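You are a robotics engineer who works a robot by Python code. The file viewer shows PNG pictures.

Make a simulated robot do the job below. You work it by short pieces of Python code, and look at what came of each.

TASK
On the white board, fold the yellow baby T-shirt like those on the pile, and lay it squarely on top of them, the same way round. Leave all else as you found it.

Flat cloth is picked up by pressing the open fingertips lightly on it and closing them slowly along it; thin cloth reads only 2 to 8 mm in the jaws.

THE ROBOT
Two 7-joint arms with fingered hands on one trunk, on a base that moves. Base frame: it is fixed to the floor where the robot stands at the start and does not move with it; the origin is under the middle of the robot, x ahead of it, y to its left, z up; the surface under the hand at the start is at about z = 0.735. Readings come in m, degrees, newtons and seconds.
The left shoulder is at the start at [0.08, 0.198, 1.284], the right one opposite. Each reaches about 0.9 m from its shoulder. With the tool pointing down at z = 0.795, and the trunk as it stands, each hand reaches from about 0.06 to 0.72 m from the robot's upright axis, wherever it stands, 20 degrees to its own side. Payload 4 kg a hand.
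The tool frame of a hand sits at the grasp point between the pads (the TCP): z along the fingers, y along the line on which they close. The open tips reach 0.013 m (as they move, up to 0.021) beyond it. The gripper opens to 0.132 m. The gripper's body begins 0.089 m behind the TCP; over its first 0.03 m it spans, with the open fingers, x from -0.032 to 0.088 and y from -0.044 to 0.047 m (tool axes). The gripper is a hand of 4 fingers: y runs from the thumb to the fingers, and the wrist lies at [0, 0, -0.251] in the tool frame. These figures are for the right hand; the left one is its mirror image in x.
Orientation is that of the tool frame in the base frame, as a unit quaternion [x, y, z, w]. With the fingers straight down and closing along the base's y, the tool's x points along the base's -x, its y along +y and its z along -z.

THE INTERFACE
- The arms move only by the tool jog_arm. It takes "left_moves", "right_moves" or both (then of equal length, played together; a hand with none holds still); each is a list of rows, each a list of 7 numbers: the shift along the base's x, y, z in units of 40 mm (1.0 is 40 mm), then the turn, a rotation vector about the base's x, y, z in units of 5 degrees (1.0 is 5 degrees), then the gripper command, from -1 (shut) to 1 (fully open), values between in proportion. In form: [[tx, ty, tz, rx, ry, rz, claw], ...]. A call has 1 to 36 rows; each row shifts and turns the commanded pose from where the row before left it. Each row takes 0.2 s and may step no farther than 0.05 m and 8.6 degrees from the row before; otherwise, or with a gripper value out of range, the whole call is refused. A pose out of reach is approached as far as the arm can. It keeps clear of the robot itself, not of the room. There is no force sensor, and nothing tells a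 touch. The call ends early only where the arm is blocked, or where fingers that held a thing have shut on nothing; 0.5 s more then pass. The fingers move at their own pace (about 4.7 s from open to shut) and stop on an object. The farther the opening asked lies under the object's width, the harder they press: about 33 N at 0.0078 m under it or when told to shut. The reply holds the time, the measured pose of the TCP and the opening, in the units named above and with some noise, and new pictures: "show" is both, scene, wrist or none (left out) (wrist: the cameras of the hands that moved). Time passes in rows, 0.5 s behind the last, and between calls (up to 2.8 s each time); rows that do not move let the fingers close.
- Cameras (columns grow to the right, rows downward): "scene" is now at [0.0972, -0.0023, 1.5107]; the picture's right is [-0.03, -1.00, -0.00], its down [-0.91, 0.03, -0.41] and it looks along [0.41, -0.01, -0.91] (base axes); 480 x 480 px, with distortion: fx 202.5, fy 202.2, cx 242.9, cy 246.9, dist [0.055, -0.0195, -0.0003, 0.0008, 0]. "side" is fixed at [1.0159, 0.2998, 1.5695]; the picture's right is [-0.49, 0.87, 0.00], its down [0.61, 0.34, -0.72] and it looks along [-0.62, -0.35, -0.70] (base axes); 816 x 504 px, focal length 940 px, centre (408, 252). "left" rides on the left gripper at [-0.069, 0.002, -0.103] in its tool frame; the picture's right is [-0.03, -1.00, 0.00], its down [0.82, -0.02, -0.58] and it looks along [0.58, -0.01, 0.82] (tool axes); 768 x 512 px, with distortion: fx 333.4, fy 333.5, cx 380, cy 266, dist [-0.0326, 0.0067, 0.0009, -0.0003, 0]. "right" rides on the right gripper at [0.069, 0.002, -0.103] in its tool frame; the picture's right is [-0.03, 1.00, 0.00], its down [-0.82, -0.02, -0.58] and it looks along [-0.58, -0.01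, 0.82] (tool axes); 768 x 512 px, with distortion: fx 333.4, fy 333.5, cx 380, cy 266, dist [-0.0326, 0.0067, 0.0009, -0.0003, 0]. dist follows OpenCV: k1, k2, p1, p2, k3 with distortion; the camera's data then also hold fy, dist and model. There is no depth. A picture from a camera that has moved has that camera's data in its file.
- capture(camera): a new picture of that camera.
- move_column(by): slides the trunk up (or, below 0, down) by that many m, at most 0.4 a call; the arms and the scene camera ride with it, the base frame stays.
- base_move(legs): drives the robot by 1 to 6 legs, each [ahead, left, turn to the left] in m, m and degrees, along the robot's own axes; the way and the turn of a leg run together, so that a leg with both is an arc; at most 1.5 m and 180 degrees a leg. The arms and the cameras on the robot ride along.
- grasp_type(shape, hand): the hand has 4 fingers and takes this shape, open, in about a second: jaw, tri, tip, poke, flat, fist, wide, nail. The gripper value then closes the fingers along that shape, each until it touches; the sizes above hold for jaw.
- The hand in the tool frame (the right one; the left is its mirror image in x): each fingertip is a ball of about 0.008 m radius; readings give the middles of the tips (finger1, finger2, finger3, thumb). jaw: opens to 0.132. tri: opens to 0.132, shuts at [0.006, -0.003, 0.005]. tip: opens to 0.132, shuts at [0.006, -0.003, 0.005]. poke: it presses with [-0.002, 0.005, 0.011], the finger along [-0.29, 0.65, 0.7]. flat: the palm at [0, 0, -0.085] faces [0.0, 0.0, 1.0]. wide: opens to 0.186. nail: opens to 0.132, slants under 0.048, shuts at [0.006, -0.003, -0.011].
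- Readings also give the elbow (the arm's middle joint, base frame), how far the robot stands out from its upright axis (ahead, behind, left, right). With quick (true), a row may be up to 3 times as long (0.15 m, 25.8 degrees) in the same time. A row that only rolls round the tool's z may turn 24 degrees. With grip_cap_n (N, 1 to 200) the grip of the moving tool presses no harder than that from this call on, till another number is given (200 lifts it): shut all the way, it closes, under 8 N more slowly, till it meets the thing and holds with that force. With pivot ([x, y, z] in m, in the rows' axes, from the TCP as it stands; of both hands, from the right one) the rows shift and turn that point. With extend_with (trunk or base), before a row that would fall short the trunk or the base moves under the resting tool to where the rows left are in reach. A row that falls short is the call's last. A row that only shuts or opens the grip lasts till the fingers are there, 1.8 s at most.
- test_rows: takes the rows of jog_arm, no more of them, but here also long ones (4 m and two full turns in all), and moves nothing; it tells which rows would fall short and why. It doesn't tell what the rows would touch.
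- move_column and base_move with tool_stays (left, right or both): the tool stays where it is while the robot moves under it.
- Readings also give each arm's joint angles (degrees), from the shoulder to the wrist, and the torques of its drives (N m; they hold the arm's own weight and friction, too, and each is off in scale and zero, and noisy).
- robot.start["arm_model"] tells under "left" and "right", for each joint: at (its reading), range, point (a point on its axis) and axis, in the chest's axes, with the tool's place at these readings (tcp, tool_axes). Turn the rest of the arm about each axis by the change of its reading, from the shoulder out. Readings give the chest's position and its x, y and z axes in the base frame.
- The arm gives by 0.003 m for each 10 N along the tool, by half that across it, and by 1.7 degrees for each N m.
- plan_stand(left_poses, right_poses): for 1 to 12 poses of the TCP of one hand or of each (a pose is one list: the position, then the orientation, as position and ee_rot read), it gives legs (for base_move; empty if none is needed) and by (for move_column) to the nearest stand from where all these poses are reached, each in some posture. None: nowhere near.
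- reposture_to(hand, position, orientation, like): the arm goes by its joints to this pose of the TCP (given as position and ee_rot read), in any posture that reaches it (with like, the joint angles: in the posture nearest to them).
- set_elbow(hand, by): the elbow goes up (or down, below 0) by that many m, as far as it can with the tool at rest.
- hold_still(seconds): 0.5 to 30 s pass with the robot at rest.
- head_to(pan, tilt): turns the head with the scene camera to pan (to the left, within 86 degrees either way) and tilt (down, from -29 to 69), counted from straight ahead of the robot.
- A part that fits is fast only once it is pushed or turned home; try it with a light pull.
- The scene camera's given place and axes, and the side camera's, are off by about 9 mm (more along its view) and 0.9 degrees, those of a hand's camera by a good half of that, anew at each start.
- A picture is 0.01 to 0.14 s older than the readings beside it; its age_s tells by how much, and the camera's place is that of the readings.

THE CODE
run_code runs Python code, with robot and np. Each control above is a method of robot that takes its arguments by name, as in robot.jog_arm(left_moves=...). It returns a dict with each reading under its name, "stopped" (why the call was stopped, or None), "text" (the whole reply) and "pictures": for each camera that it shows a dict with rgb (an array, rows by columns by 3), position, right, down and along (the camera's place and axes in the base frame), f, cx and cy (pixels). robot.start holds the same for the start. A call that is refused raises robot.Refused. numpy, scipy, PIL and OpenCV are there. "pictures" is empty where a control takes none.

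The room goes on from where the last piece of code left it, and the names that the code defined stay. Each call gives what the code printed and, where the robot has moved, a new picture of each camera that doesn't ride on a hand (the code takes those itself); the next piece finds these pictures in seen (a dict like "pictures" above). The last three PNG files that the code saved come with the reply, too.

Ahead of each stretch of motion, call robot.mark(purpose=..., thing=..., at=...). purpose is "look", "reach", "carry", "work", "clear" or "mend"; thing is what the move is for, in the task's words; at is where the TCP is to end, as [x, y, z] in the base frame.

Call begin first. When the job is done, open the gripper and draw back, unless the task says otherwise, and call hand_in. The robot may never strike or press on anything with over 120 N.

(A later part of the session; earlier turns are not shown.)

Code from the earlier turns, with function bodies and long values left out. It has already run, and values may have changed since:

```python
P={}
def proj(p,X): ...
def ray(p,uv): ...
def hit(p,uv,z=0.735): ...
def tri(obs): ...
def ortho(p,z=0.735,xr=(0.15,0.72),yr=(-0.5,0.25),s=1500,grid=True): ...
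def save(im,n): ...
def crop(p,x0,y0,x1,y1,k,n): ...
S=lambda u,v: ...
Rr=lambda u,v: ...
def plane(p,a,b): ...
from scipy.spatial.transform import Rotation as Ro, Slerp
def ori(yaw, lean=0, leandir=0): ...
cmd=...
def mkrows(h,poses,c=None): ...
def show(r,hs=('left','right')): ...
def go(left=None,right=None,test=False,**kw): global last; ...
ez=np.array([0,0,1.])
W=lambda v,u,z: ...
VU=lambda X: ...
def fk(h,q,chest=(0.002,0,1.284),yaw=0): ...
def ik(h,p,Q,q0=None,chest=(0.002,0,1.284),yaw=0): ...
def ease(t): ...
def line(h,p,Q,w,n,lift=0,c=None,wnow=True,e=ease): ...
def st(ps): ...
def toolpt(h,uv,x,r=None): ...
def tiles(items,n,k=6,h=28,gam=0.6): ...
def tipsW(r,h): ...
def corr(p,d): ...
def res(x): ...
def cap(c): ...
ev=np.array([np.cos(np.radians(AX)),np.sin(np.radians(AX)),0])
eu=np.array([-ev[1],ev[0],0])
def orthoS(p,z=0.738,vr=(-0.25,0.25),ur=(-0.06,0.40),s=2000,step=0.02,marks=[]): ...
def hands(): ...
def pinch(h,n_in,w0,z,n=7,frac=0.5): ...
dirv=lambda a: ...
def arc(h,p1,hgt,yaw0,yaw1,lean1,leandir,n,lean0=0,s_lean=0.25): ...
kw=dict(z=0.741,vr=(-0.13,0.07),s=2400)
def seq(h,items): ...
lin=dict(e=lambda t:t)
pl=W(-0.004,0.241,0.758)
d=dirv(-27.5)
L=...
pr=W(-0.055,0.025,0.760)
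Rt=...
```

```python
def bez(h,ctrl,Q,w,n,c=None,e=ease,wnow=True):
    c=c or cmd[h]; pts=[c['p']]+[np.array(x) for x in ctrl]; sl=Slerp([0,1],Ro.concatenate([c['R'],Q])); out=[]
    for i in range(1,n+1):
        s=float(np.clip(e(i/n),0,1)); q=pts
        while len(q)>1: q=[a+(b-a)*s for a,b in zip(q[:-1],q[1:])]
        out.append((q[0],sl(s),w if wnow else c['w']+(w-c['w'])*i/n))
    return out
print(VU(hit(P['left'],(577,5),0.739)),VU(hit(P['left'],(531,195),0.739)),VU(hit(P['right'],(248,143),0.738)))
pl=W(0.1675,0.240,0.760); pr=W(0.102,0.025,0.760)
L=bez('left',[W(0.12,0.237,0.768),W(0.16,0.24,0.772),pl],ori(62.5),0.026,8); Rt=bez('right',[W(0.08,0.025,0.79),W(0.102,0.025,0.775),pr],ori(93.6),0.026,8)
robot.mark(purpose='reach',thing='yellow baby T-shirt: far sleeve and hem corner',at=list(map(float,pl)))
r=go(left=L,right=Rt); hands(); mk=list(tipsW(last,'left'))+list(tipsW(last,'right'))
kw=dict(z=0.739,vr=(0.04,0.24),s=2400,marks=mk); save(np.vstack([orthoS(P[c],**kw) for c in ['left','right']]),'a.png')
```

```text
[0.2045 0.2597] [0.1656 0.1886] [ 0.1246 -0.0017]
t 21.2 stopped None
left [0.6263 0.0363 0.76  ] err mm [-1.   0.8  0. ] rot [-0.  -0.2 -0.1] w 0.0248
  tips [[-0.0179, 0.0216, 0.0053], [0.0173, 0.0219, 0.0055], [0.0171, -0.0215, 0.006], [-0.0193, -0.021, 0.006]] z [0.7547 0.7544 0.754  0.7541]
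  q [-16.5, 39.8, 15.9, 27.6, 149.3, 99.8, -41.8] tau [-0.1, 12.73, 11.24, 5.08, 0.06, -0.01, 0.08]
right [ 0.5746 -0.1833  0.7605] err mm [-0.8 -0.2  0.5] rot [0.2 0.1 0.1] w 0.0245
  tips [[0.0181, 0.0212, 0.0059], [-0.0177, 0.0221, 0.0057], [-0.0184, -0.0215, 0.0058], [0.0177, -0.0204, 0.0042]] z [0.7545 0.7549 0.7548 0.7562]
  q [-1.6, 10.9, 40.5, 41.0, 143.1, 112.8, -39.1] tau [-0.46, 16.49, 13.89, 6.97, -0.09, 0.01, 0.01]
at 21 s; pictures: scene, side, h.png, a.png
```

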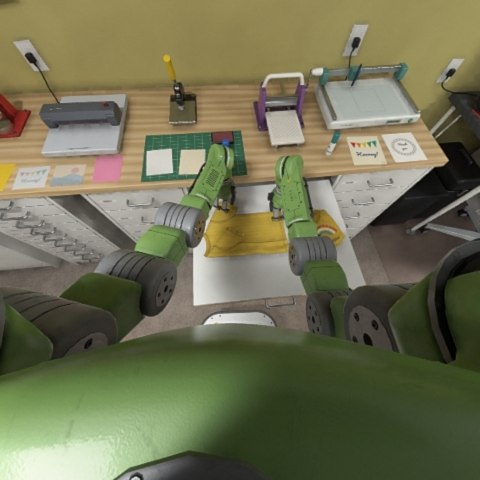

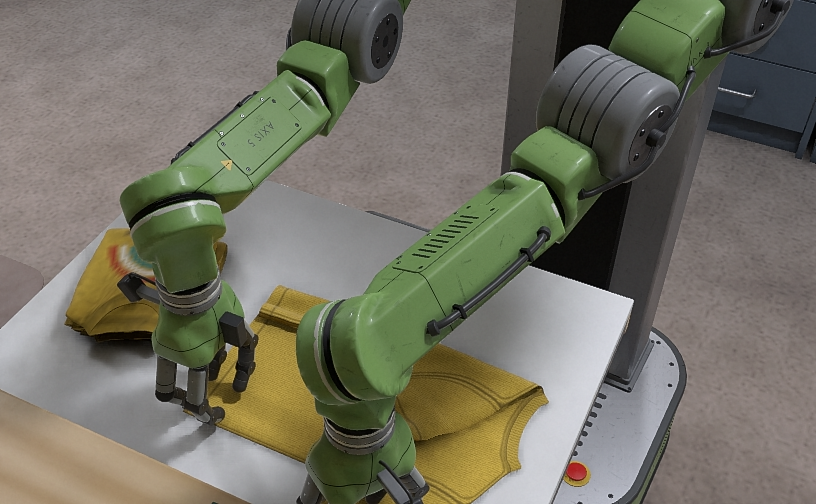

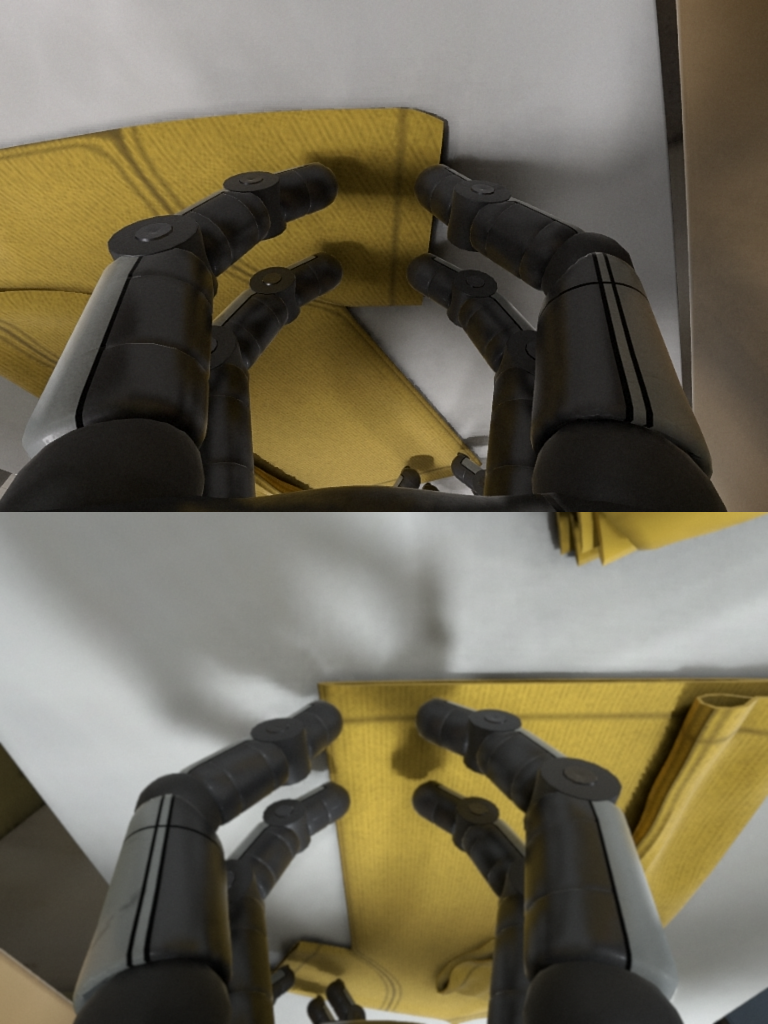

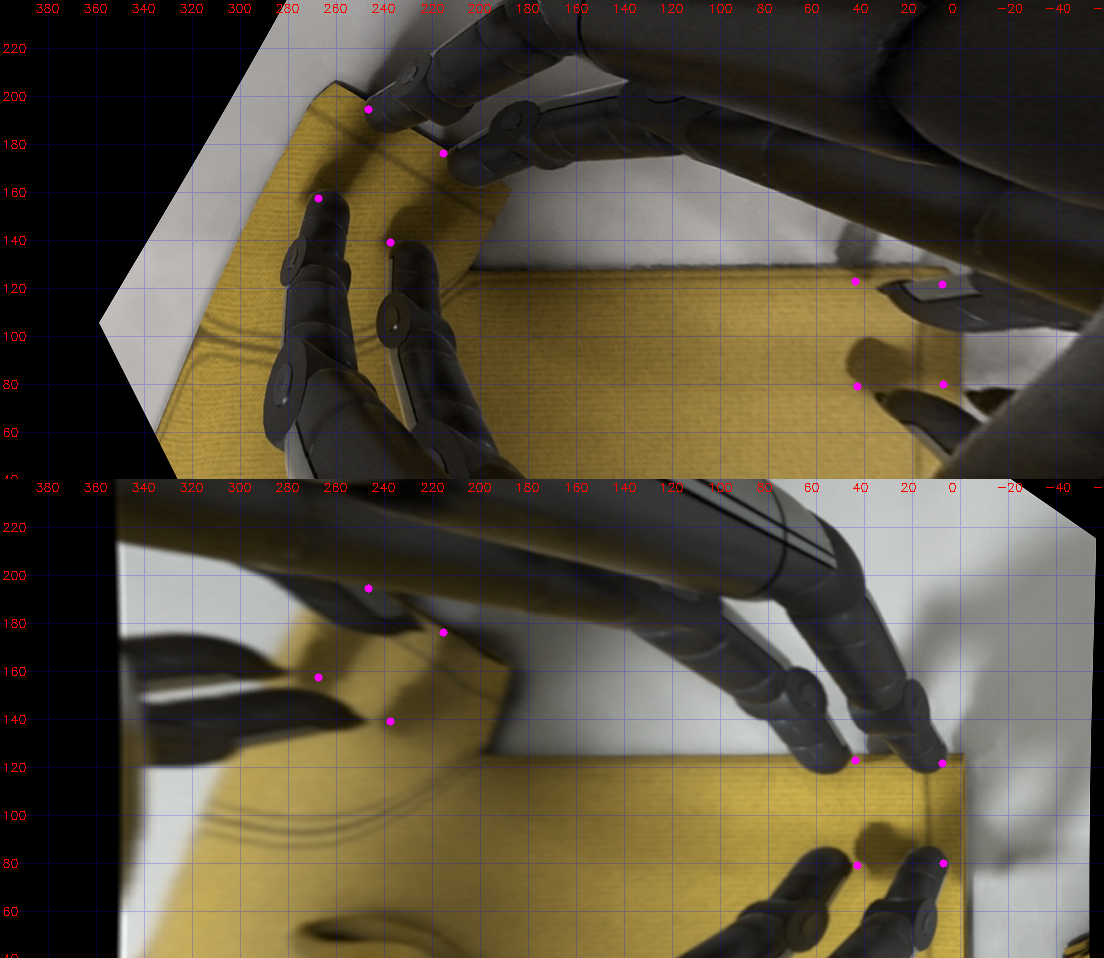

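```python
def pinch2(h,p,n_in,w0,n=7,frac=0.5,nd=4,lead=1,Q=None):
    Q=Q or cmd[h]['R']; out=line(h,p,Q,w0,nd); out.append(out[-1])
    for i in range(1,n+1+lead):
        w=w0*np.clip(1-(i-lead)/n,0,1); wl=w0*np.clip(1-i/n,0,1)
        out.append((p+n_in*frac*(w0-max(wl,0.004)),Q,w))
    out.append(out[-1]); return out
L=pinch2('left',W(0.1665,0.2405,0.7478),-dirv(-27.5),0.026); Rt=pinch2('right',W(0.1015,0.0255,0.7475),-ev,0.026)
robot.mark(purpose='work',thing='yellow baby T-shirt: pinch far sleeve and hem corner',at=list(map(float,L[-1][0])))
r=go(left=L,right=Rt); hands(); cap('side'); save(orthoS(P['side'],z=0.739),'a.png'); print(VU(last['left_position']),VU(last['right_position']))
```

```text
t 24.5 stopped None
left [0.6152 0.0417 0.7491] err mm [-1.3  0.6  1.3] rot [-0.  -0.2 -0.1] w 0.0133
  tips [[-0.017, 0.0065, 0.0006], [0.0181, 0.008, 0.0018], [0.0183, -0.0082, 0.0014], [-0.0187, -0.0096, 0.0024]] z [0.7485 0.7473 0.7477 0.7467]
  q [-16.2, 35.6, 18.0, 30.2, 149.1, 100.4, -42.3] tau [-0.22, 11.2, 10.0, 4.32, -0.04, 0.13, 0.05]
right [ 0.5628 -0.183   0.7486] err mm [-1.1  0.4  1.1] rot [0.1 0.1 0.1] w 0.0112
  tips [[0.0174, 0.0048, 0.001], [-0.0178, 0.0067, 0.0025], [-0.0177, -0.0085, 0.0025], [0.0177, -0.0101, 0.0032]] z [0.7476 0.7461 0.7461 0.7454]
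  q [-1.7, 8.3, 40.6, 42.8, 143.7, 111.7, -38.4] tau [-0.79, 14.53, 13.13, 6.67, -0.08, 0.13, 0.05]
[0.1558 0.2469] [0.0894 0.0259]
at 25 s; pictures: scene, side, h.png, a.png
```

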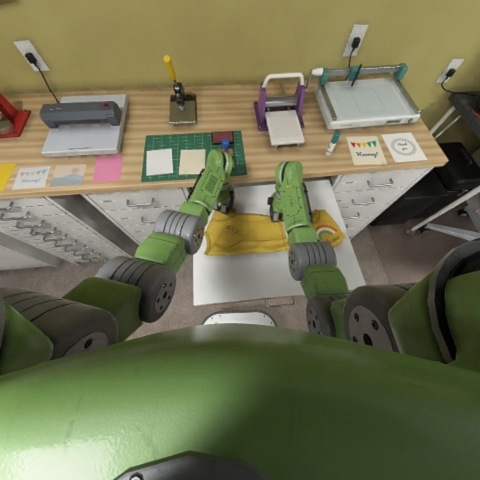

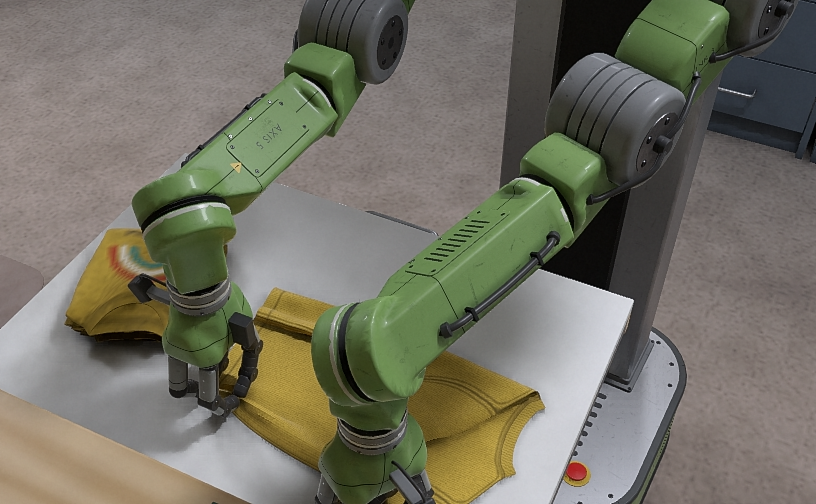

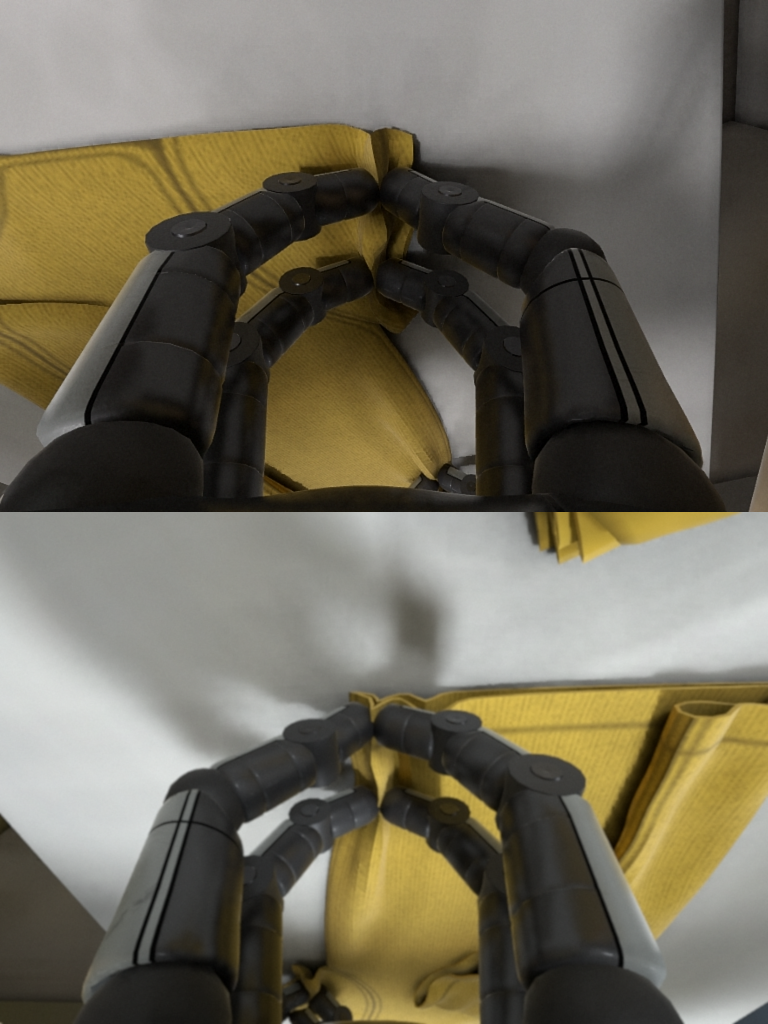

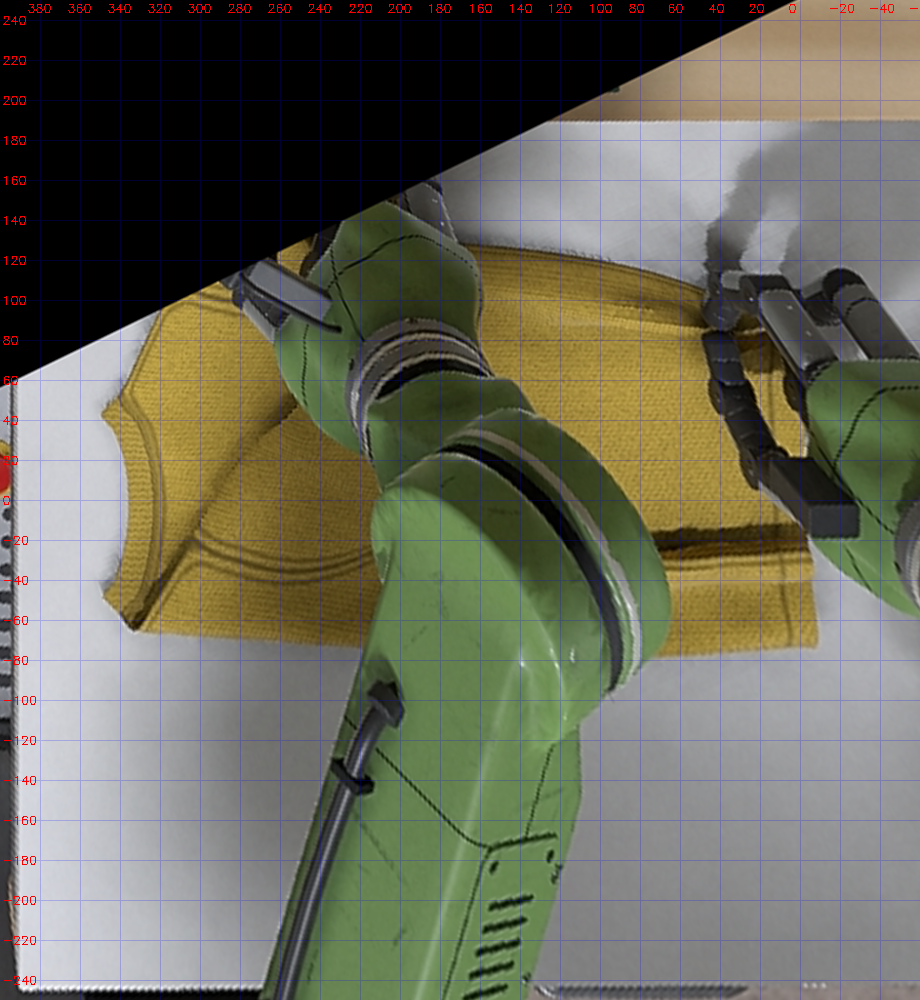

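```python
L=arc('left',W(-0.003,0.245,0.766),0.055,62.5,124.7,35,214.7,18)
Rt=arc('right',W(0.051,0.023,0.760),0.015,93.6,93.6,38,183.6,18)
go(left=L,right=Rt,test=True)
robot.mark(purpose='work',thing='yellow baby T-shirt: fold far side in',at=list(map(float,L[-1][0])))
r=go(left=L,right=Rt); hands(); cap('side'); save(orthoS(P['side'],z=0.741),'a.png')
```

```text
every row is in reach
left fingertips at the last pose, as now bent (base frame): [[0.441, 0.044, 0.762], [0.461, 0.013, 0.76], [0.472, 0.021, 0.77], [0.451, 0.052, 0.77]]
right fingertips at the last pose, as now bent (base frame): [[0.522, -0.207, 0.757], [0.518, -0.171, 0.755], [0.53, -0.17, 0.764], [0.534, -0.206, 0.764]]
t 28.5 stopped None
left [0.4548 0.0317 0.7674] err mm [-2.   1.9  1.4] rot [0.1 0.1 0. ] w 0.0126
  tips [[-0.017, 0.0065, 0.0006], [0.0187, 0.0063, 0.001], [0.0186, -0.0065, 0.0023], [-0.0173, -0.0083, 0.0021]] z [0.7632 0.7629 0.7692 0.7705]
  q [-44.2, -16.0, 37.5, 74.8, 111.2, 107.9, 42.7] tau [-0.64, 5.29, 8.8, 5.28, -0.59, -0.33, 0.12]
right [ 0.523  -0.1882  0.7609] err mm [-1.7  0.1  0.9] rot [0.  0.1 0. ] w 0.0095
  tips [[0.0184, 0.0039, 0.0006], [-0.0176, 0.0054, 0.0025], [-0.0173, -0.0092, 0.0023], [0.0182, -0.0102, 0.0038]] z [0.758  0.7556 0.7648 0.7642]
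  q [0.0, -27.6, 35.4, 86.9, 164.4, 66.8, -22.6] tau [-0.55, 5.49, 10.76, 7.52, -0.09, -0.67, -0.01]
at 29 s; pictures: scene, side, h.png, a.png
```

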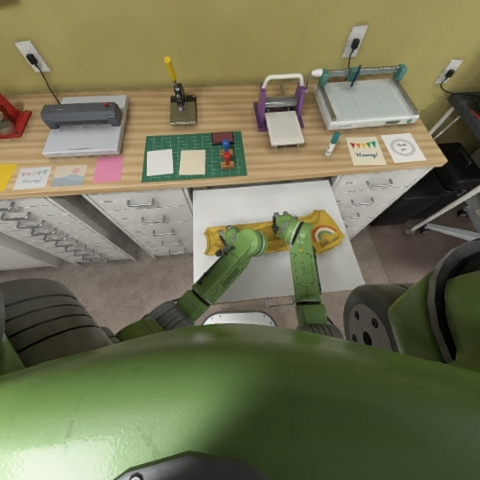

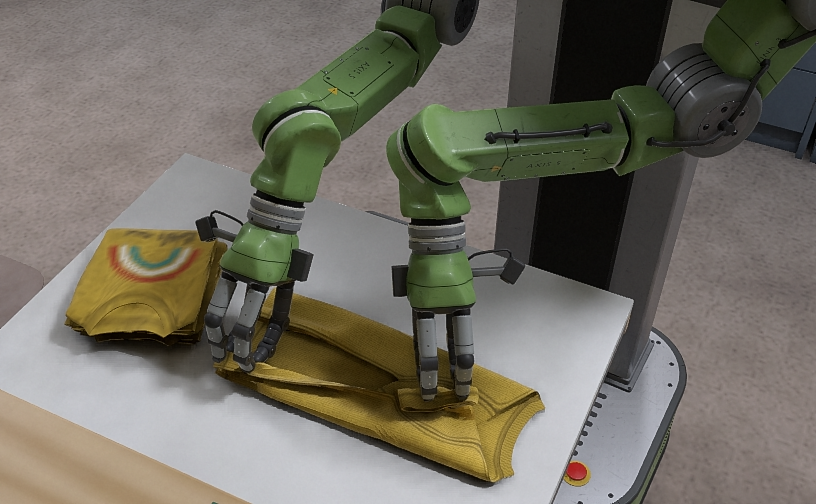

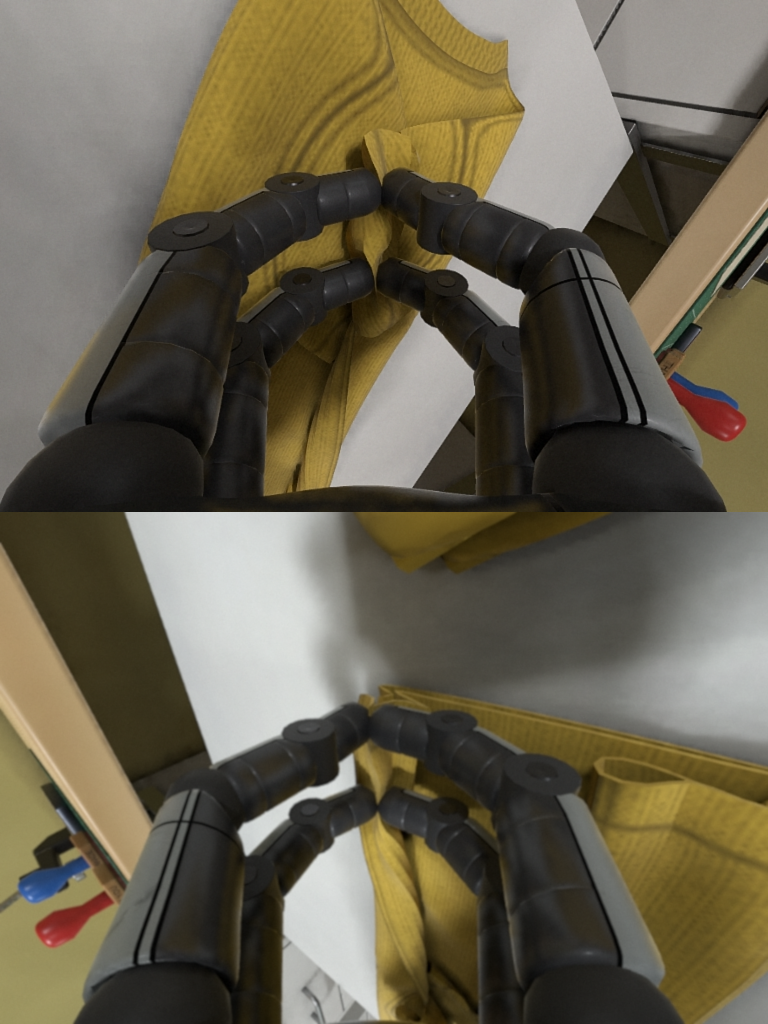

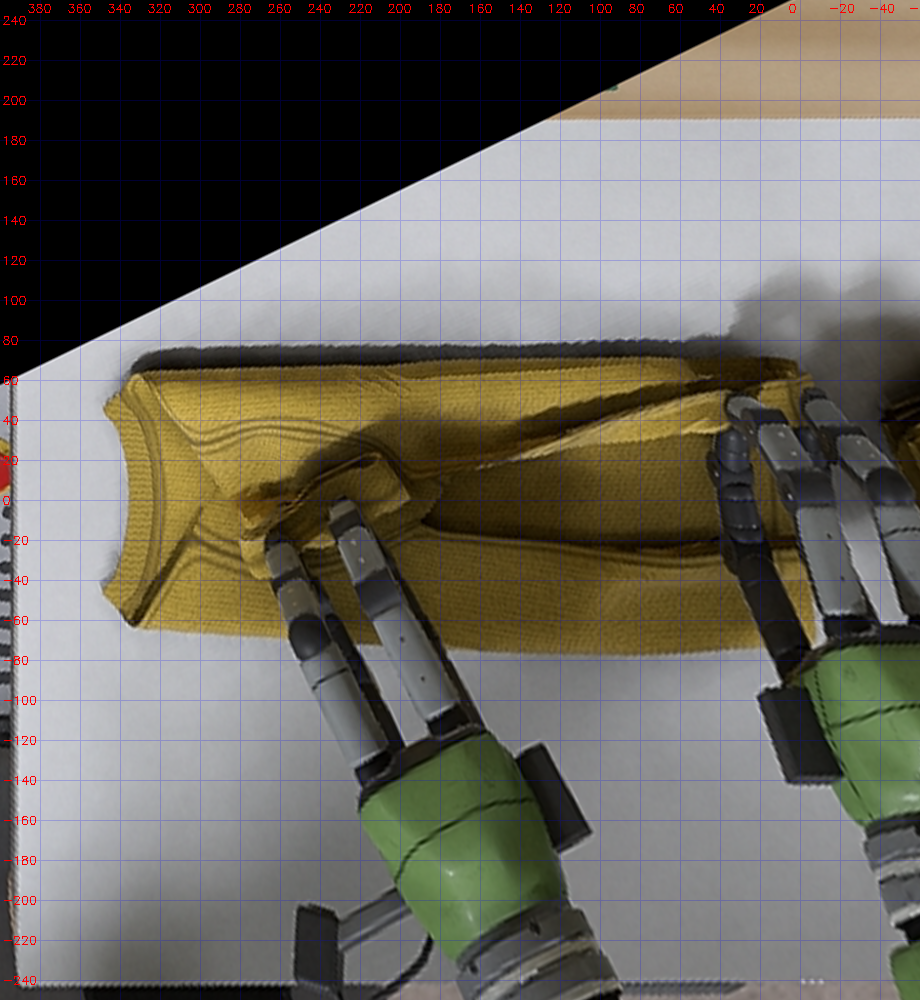

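```python
pl=W(0.006,0.247,0.764); d=dirv(214.7)
L=seq('left',[(pl,ori(124.7,35,214.7),0,3),(pl+ez*0.002,ori(124.7,28,214.7),0.014,3),(pl+d*0.055+ez*0.002,ori(124.7,0,214.7),0.014,7,lin)])
L+=bez('left',[L[-1][0]+d*0.02+ez*0.05,np.array([0.38,0.12,0.88]),np.array([0.36,0.27,0.90])],ori(93.6),0.026,12,c=st(L))
pr=W(0.051,0.023,0.760)
Rt=seq('right',[(pr,ori(93.6,38,183.6),0,3),(pr+ez*0.002-ev*0.002,ori(93.6,33,183.6),0.012,3),(W(0.0,0.023,0.761),ori(93.6,0,183.6),0.012,7,lin)])
Rt+=bez('right',[W(-0.01,0.023,0.81),W(0.0,0.03,0.85),W(0.0,0.09,0.86)],ori(40),0.03,12,c=st(Rt))
go(left=L,right=Rt,test=True)
robot.mark(purpose='clear',thing='yellow baby T-shirt: let go of the far side and brush it flat',at=list(map(float,L[-1][0])))
r=go(left=L,right=Rt); hands(); cap('side'); save(orthoS(P['side'],z=0.742,vr=(-0.12,0.12),s=2400),'a.png')
```

```text
left hand would fall short: row 23, 24, 25 (row 23: the arm would meet the robot's body; short by 0.015 m and 1.0 degrees; the last pose is in reach with the trunk moved by 0.05 m; with extend_with the robot looks for a place from which the rows are in reach)
left fingertips at the last pose, as now bent (base frame): [[0.351, 0.289, 0.9], [0.352, 0.253, 0.9], [0.366, 0.253, 0.899], [0.365, 0.289, 0.899]]
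right fingertips at the last pose, as now bent (base frame): [[0.452, -0.133, 0.86], [0.478, -0.109, 0.859], [0.488, -0.12, 0.858], [0.461, -0.144, 0.857]]
t 34.3 stopped None
left [0.3638 0.227  0.8931] err mm [  3.8 -43.   -6.9] rot [-0.1 -0.1  3.4] w 0.0258
  tips [[-0.0184, 0.0211, 0.0047], [0.0178, 0.0214, 0.0051], [0.0188, -0.021, 0.0054], [-0.0184, -0.0208, 0.0049]] z [0.8883 0.888  0.8878 0.8882]
  q [6.0, -54.6, 88.9, 78.3, 120.6, 147.2, -58.5] tau [-0.81, 2.63, 9.78, 5.26, 0.12, -0.09, 0.05]
right [ 0.4689 -0.1359  0.8586] err mm [ -0.6 -11.2  -1.4] rot [0.1 0.  3.5] w 0.0292
  tips [[0.0178, 0.0228, 0.0046], [-0.0176, 0.0225, 0.0051], [-0.0182, -0.0232, 0.0064], [0.0173, -0.0232, 0.0063]] z [0.854  0.8536 0.8522 0.8522]
  q [-8.9, -14.6, 57.9, 71.0, 116.6, 152.0, -8.0] tau [-0.84, 9.9, 13.57, 6.82, -0.14, 0.09, 0.05]
at 34 s; pictures: scene, side, h.png, a.png
```

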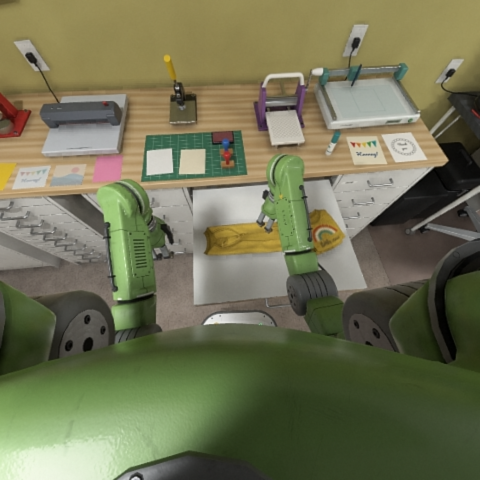

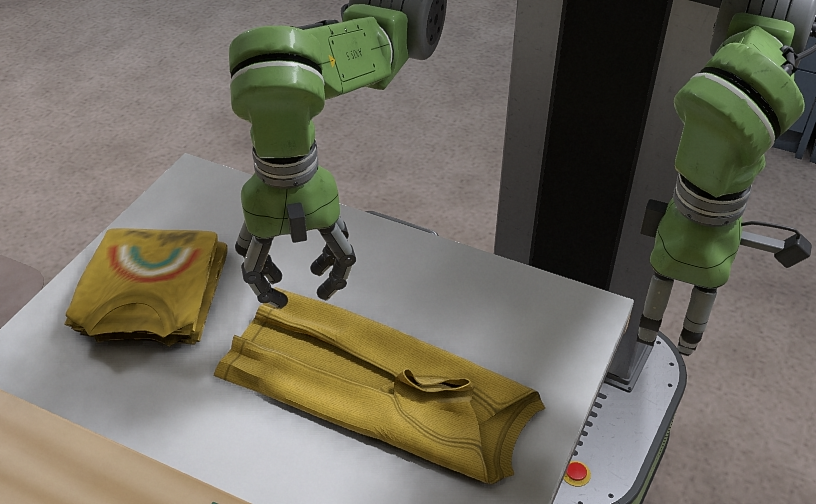

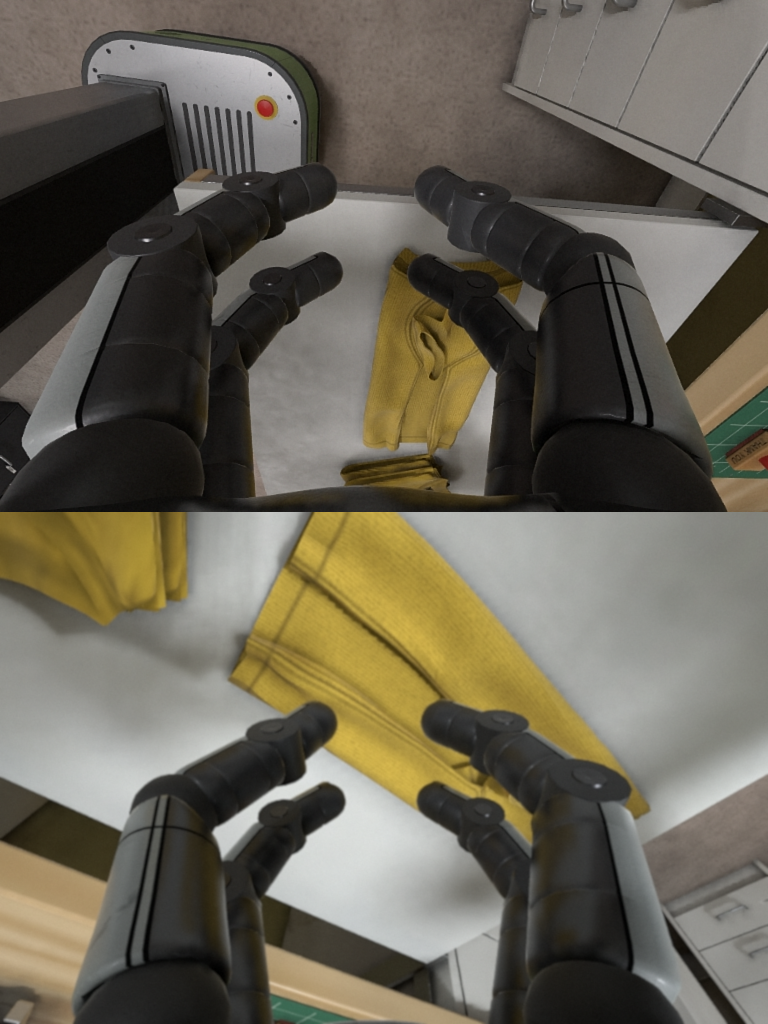

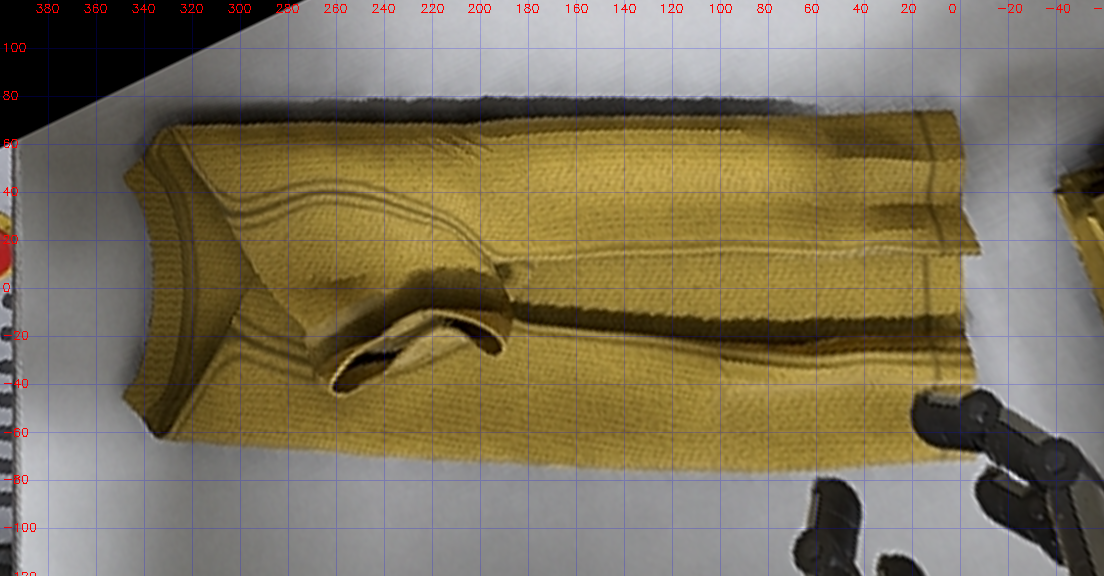

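```python
cap('scene')
print(last['text'][:400])
print(robot.test_rows(left_moves=[[0,0,0,0,0,0,-0.6]],right_moves=[[0,0,0,0,0,0,-0.55]])['text']); print(tipsW(last,'left'),tipsW(last,'right'))
crop(P['side'],370,340,560,490,6,'a.png'); crop(P['left'],370,270,490,410,7,'b.png'); save(orthoS(P['scene'],z=0.742,vr=(-0.12,0.12),s=2400),'c.png')
```

```text
clock: 34.3
left_position: [0.3638, 0.227, 0.8931]
left_ee_rot: [0.749, -0.663, 0.001, 0.0]
left_gripper_width: 0.0258
left_shape: jaw
left_fingertips: [[-0.0184, 0.0211, 0.0047], [0.0178, 0.0214, 0.0051], [0.0188, -0.021, 0.0054], [-0.0184, -0.0208, 0.0049]]
left_joint angles: [6.0, -54.6, 88.9, 78.3, 120.6, 147.2, -58.5]
left_joint torques: [-0.81, 2.63, 9.78, 5.26, 0.12, -0.09, 0.05]
left_elbow
every row is in reach
left fingertips at the last pose, as now bent (base frame): [[0.341, 0.242, 0.888], [0.345, 0.206, 0.888], [0.387, 0.211, 0.888], [0.383, 0.247, 0.888]]
right fingertips at the last pose, as now bent (base frame): [[0.44, -0.132, 0.854], [0.466, -0.107, 0.854], [0.498, -0.14, 0.853], [0.472, -0.165, 0.853]]
[[0.3406 0.2427 0.8883]
 [0.3447 0.2067 0.888 ]
 [0.3869 0.2109 0.8878]
 [0.3822 0.2478 0.8882]] [[ 0.4403 -0.1316  0.854 ]
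 [ 0.4662 -0.1075  0.8536]
 [ 0.4981 -0.1402  0.8522]
 [ 0.4723 -0.1646  0.8522]]
at 34 s; pictures: scene, side, a.png, b.png, c.png
```

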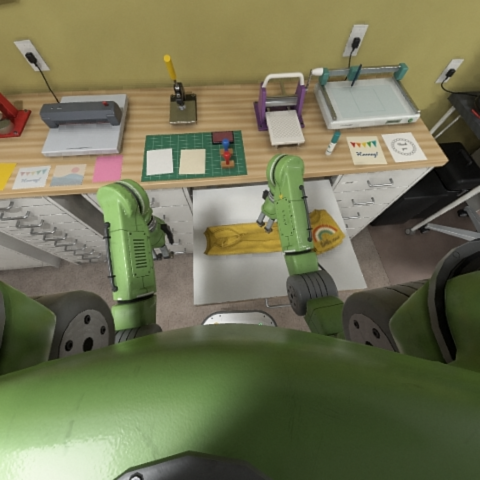

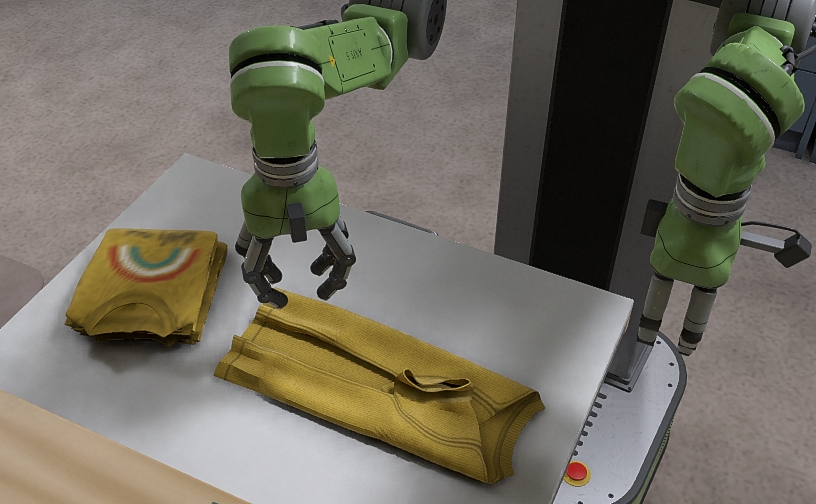

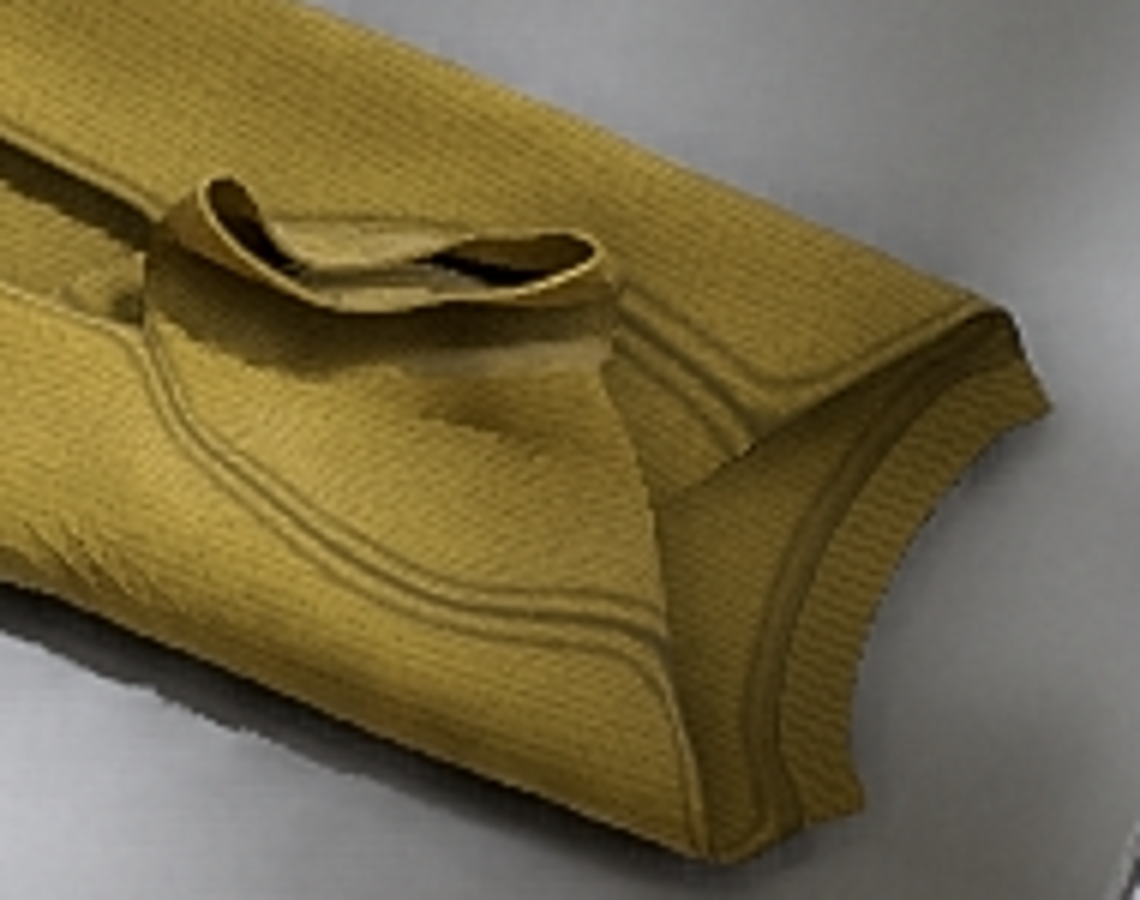

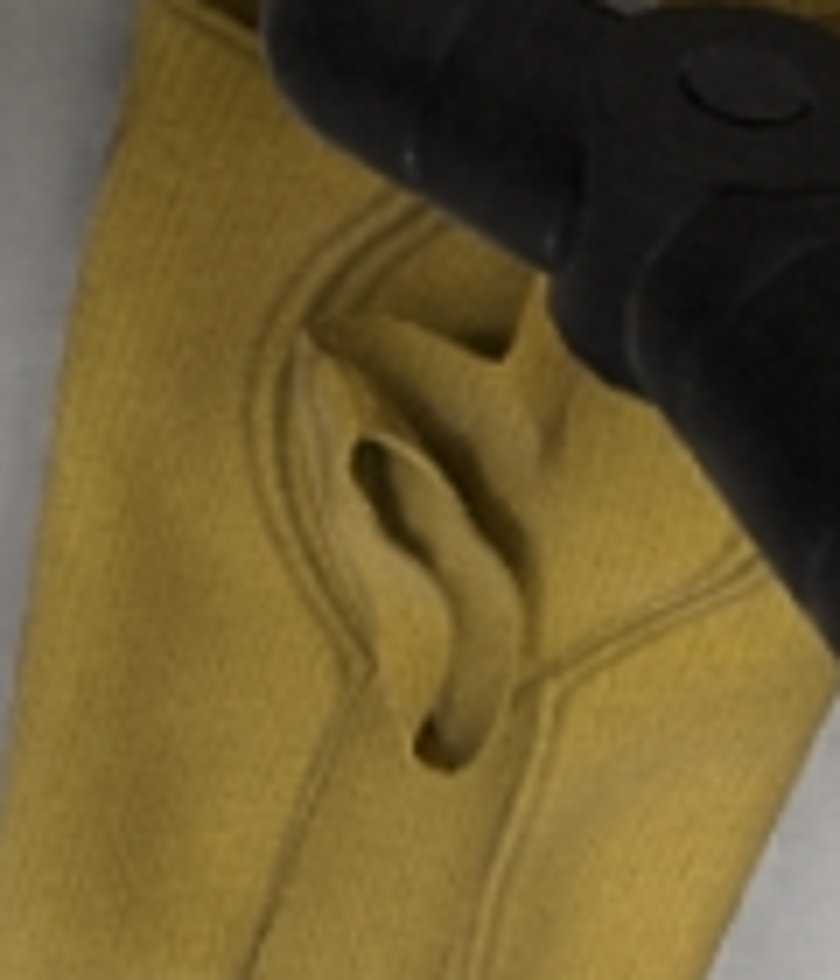

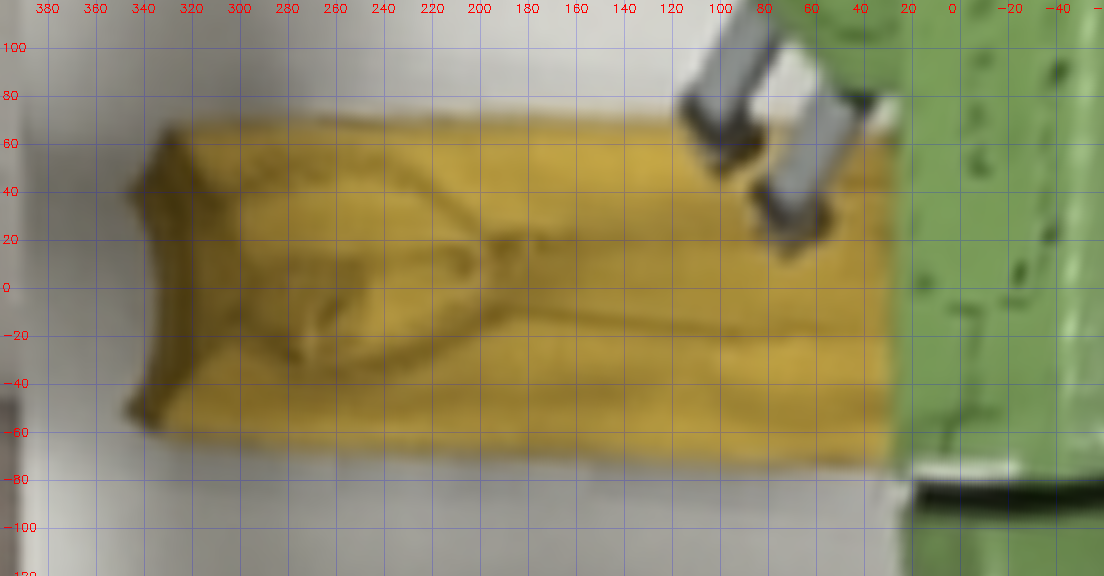

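```python
def sync():
    for h in cmd: cmd[h]['p']=np.array(last[h+'_position'],float); cmd[h]['R']=Ro.from_quat(last[h+'_ee_rot'])
sync()
Sx=lambda u,v:(370+u/6-.42,340+v/6-.42); Lx=lambda u,v:(370+u/7-.43,270+v/7-.43)
for n,a,b in [('cuffA',Sx(598,248),Lx(360,442)),('cuffB',Sx(212,182),Lx(432,770)),('farUarm',Sx(140,330),Lx(550,680)),('nearUarm',Sx(160,218),Lx(372,668)),('bendA',Sx(615,300),Lx(305,325)),('bend2',Sx(603,368),Lx(505,362))]:
    X,e=tri([(P['side'],a),(P['left'],b)]); print(n,VU(X),round(X[2],4),e)
```

```text
cuffA [-0.0251  0.2685] 0.7656 [array([0.2, 0.6]), array([-0.4,  0.6])]
cuffB [-0.0039  0.2021] 0.7714 [array([0.2, 0.8]), array([-0.4,  0.7])]
farUarm [0.0186 0.1991] 0.7515 [array([0.5, 1.5]), array([-0.8,  1.3])]
nearUarm [-0.0096  0.1895] 0.7443 [array([0.8, 2.5]), array([-1.4,  2.1])]
bendA [-0.0312  0.2704] 0.7442 [array([0.2, 0.6]), array([-0.3,  0.5])]
bend2 [-0.0053  0.2786] 0.7591 [array([0.5, 1.1]), array([-0.7,  1.1])]
at 34 s; pictures: none, as the robot has not moved
```

```python
p0=W(0.028,0.249,0.769); p1=W(-0.015,0.235,0.764); p2=W(-0.017,0.2345,0.7525)
Rt=bez('right',[W(0.02,0.2,0.85),W(0.04,0.252,0.81),p0],ori(21),0.029,10)
c=st(Rt); Rt+=line('right',p1,ori(21),0.029,5,c=c,**lin); Rt+=line('right',p2,ori(21),0.029,3,c=st(Rt)); Rt+=[Rt[-1]]
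Rt+=bez('right',[p2+ez*0.05,W(0,0.29,0.81),W(-0.002,0.305,0.80)],ori(3.6),0.029,8,c=st(Rt))
t=go(right=Rt,test=True)
if 'every row' in t['text']:
    robot.mark(purpose='work',thing='yellow baby T-shirt: smooth the far cuff flat',at=list(map(float,p2)))
    r=go(right=Rt); save(cap('right')['rgb'],'h.png'); cap('side'); save(orthoS(P['side'],z=0.742,vr=(-0.12,0.12),s=2400),'a.png'); cap('left'); crop(P['left'],340,230,540,470,4,'b.png')
```

```text
every row is in reach
right fingertips at the last pose, as now bent (base frame): [[0.435, 0.112, 0.795], [0.471, 0.114, 0.795], [0.474, 0.068, 0.794], [0.438, 0.066, 0.794]]
t 40.7 stopped None
right [0.4547 0.0903 0.8   ] err mm [0.6 0.5 0. ] rot [ 0.1  0.3 -0. ] w 0.0282
  tips [[0.0178, 0.0228, 0.0046], [-0.0176, 0.0225, 0.0051], [-0.0173, -0.0227, 0.0049], [0.0177, -0.0217, 0.0061]] z [0.7956 0.7948 0.7949 0.794 ]
  q [-37.4, 12.6, 25.2, 67.9, 130.5, 134.0, 74.2] tau [-0.5, 15.6, 13.12, 6.73, -0.09, 0.17, -0.03]
at 41 s; pictures: scene, side, h.png, a.png, b.png
```

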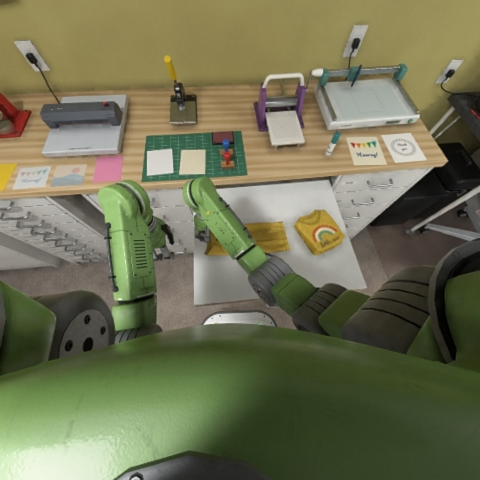

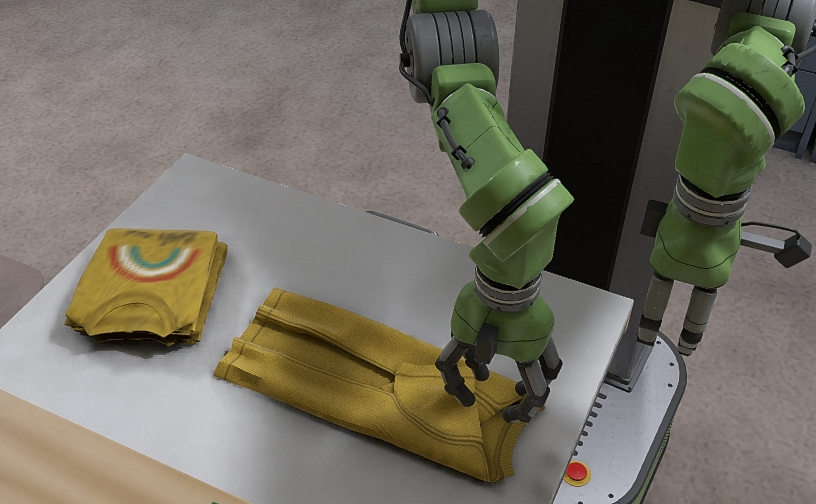

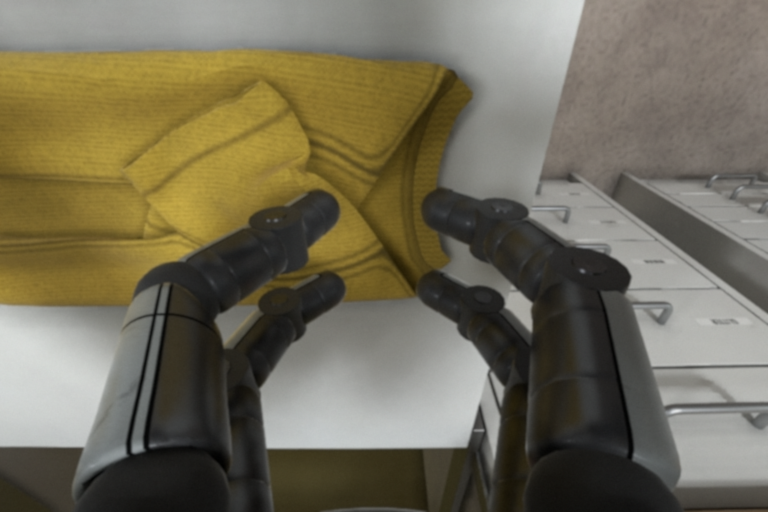

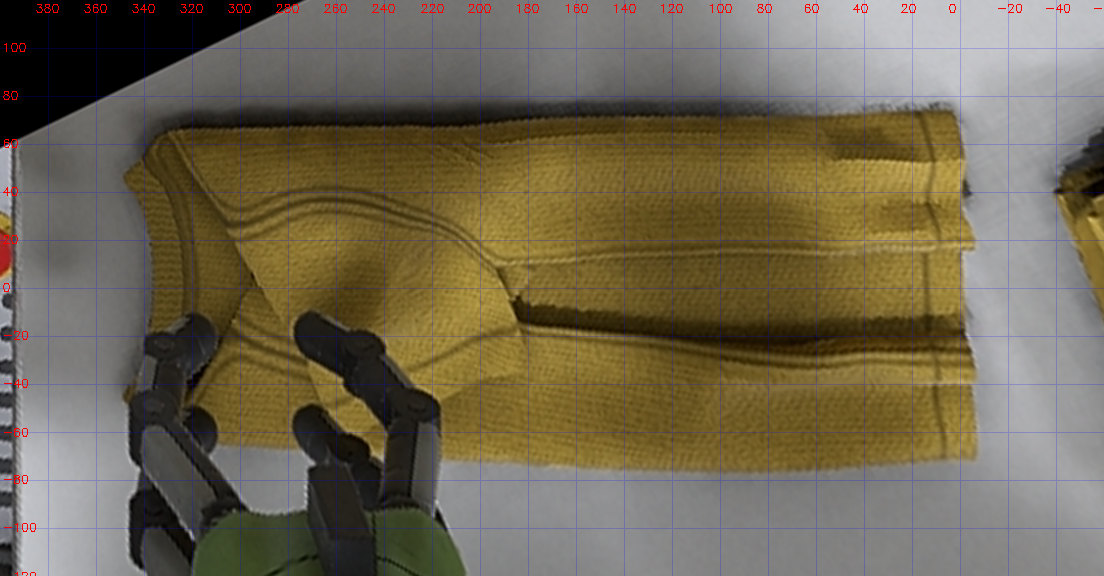

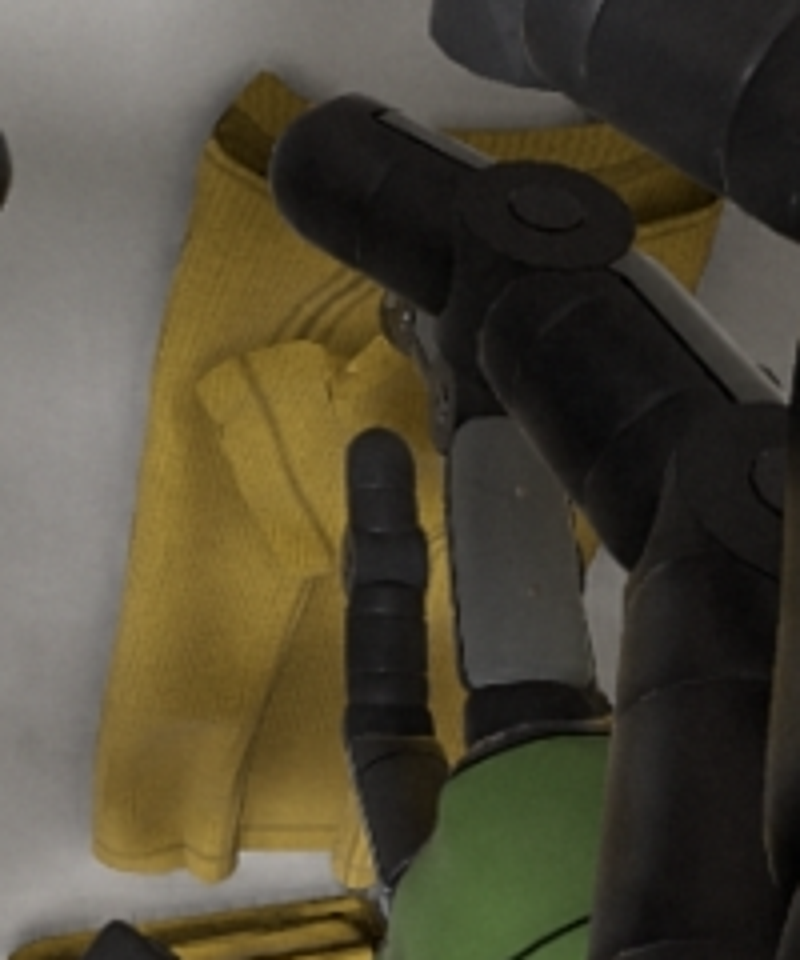

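```python
kw=dict(z=0.740,vr=(-0.1,0.1),ur=(0.15,0.4),s=3600)
save(orthoS(P['right'],**kw),'a.png')
pp_=W(-0.0015,0.3075,0.748)
Rt=pinch2('right',pp_,eu,0.036,n=9,frac=0,nd=6,lead=0,Q=ori(3.6,3,93.6))
robot.mark(purpose='reach',thing='yellow baby T-shirt: neck end',at=list(map(float,pp_)))
r=go(right=Rt[:7]); save(cap('right')['rgb'],'h.png'); rest=Rt[7:]
save(orthoS(P['right'],marks=tipsW(last,'right'),**kw),'b.png')
```

```text
t 42.6 stopped None
right [0.4553 0.0925 0.7508] err mm [0.9 0.2 2.8] rot [-0.2 -0.1 -0. ] w 0.0374
  tips [[0.0171, 0.0257, 0.0056], [-0.0177, 0.0248, 0.0047], [-0.0187, -0.0258, 0.0055], [0.0174, -0.0263, 0.0052]] z [0.7437 0.7448 0.7468 0.747 ]
  q [-39.1, 17.1, 17.2, 62.7, 134.9, 122.5, 82.9] tau [-0.58, 11.94, 10.0, 5.27, 0.01, -0.32, 0.01]
at 43 s; pictures: scene, side, a.png, h.png, b.png
```

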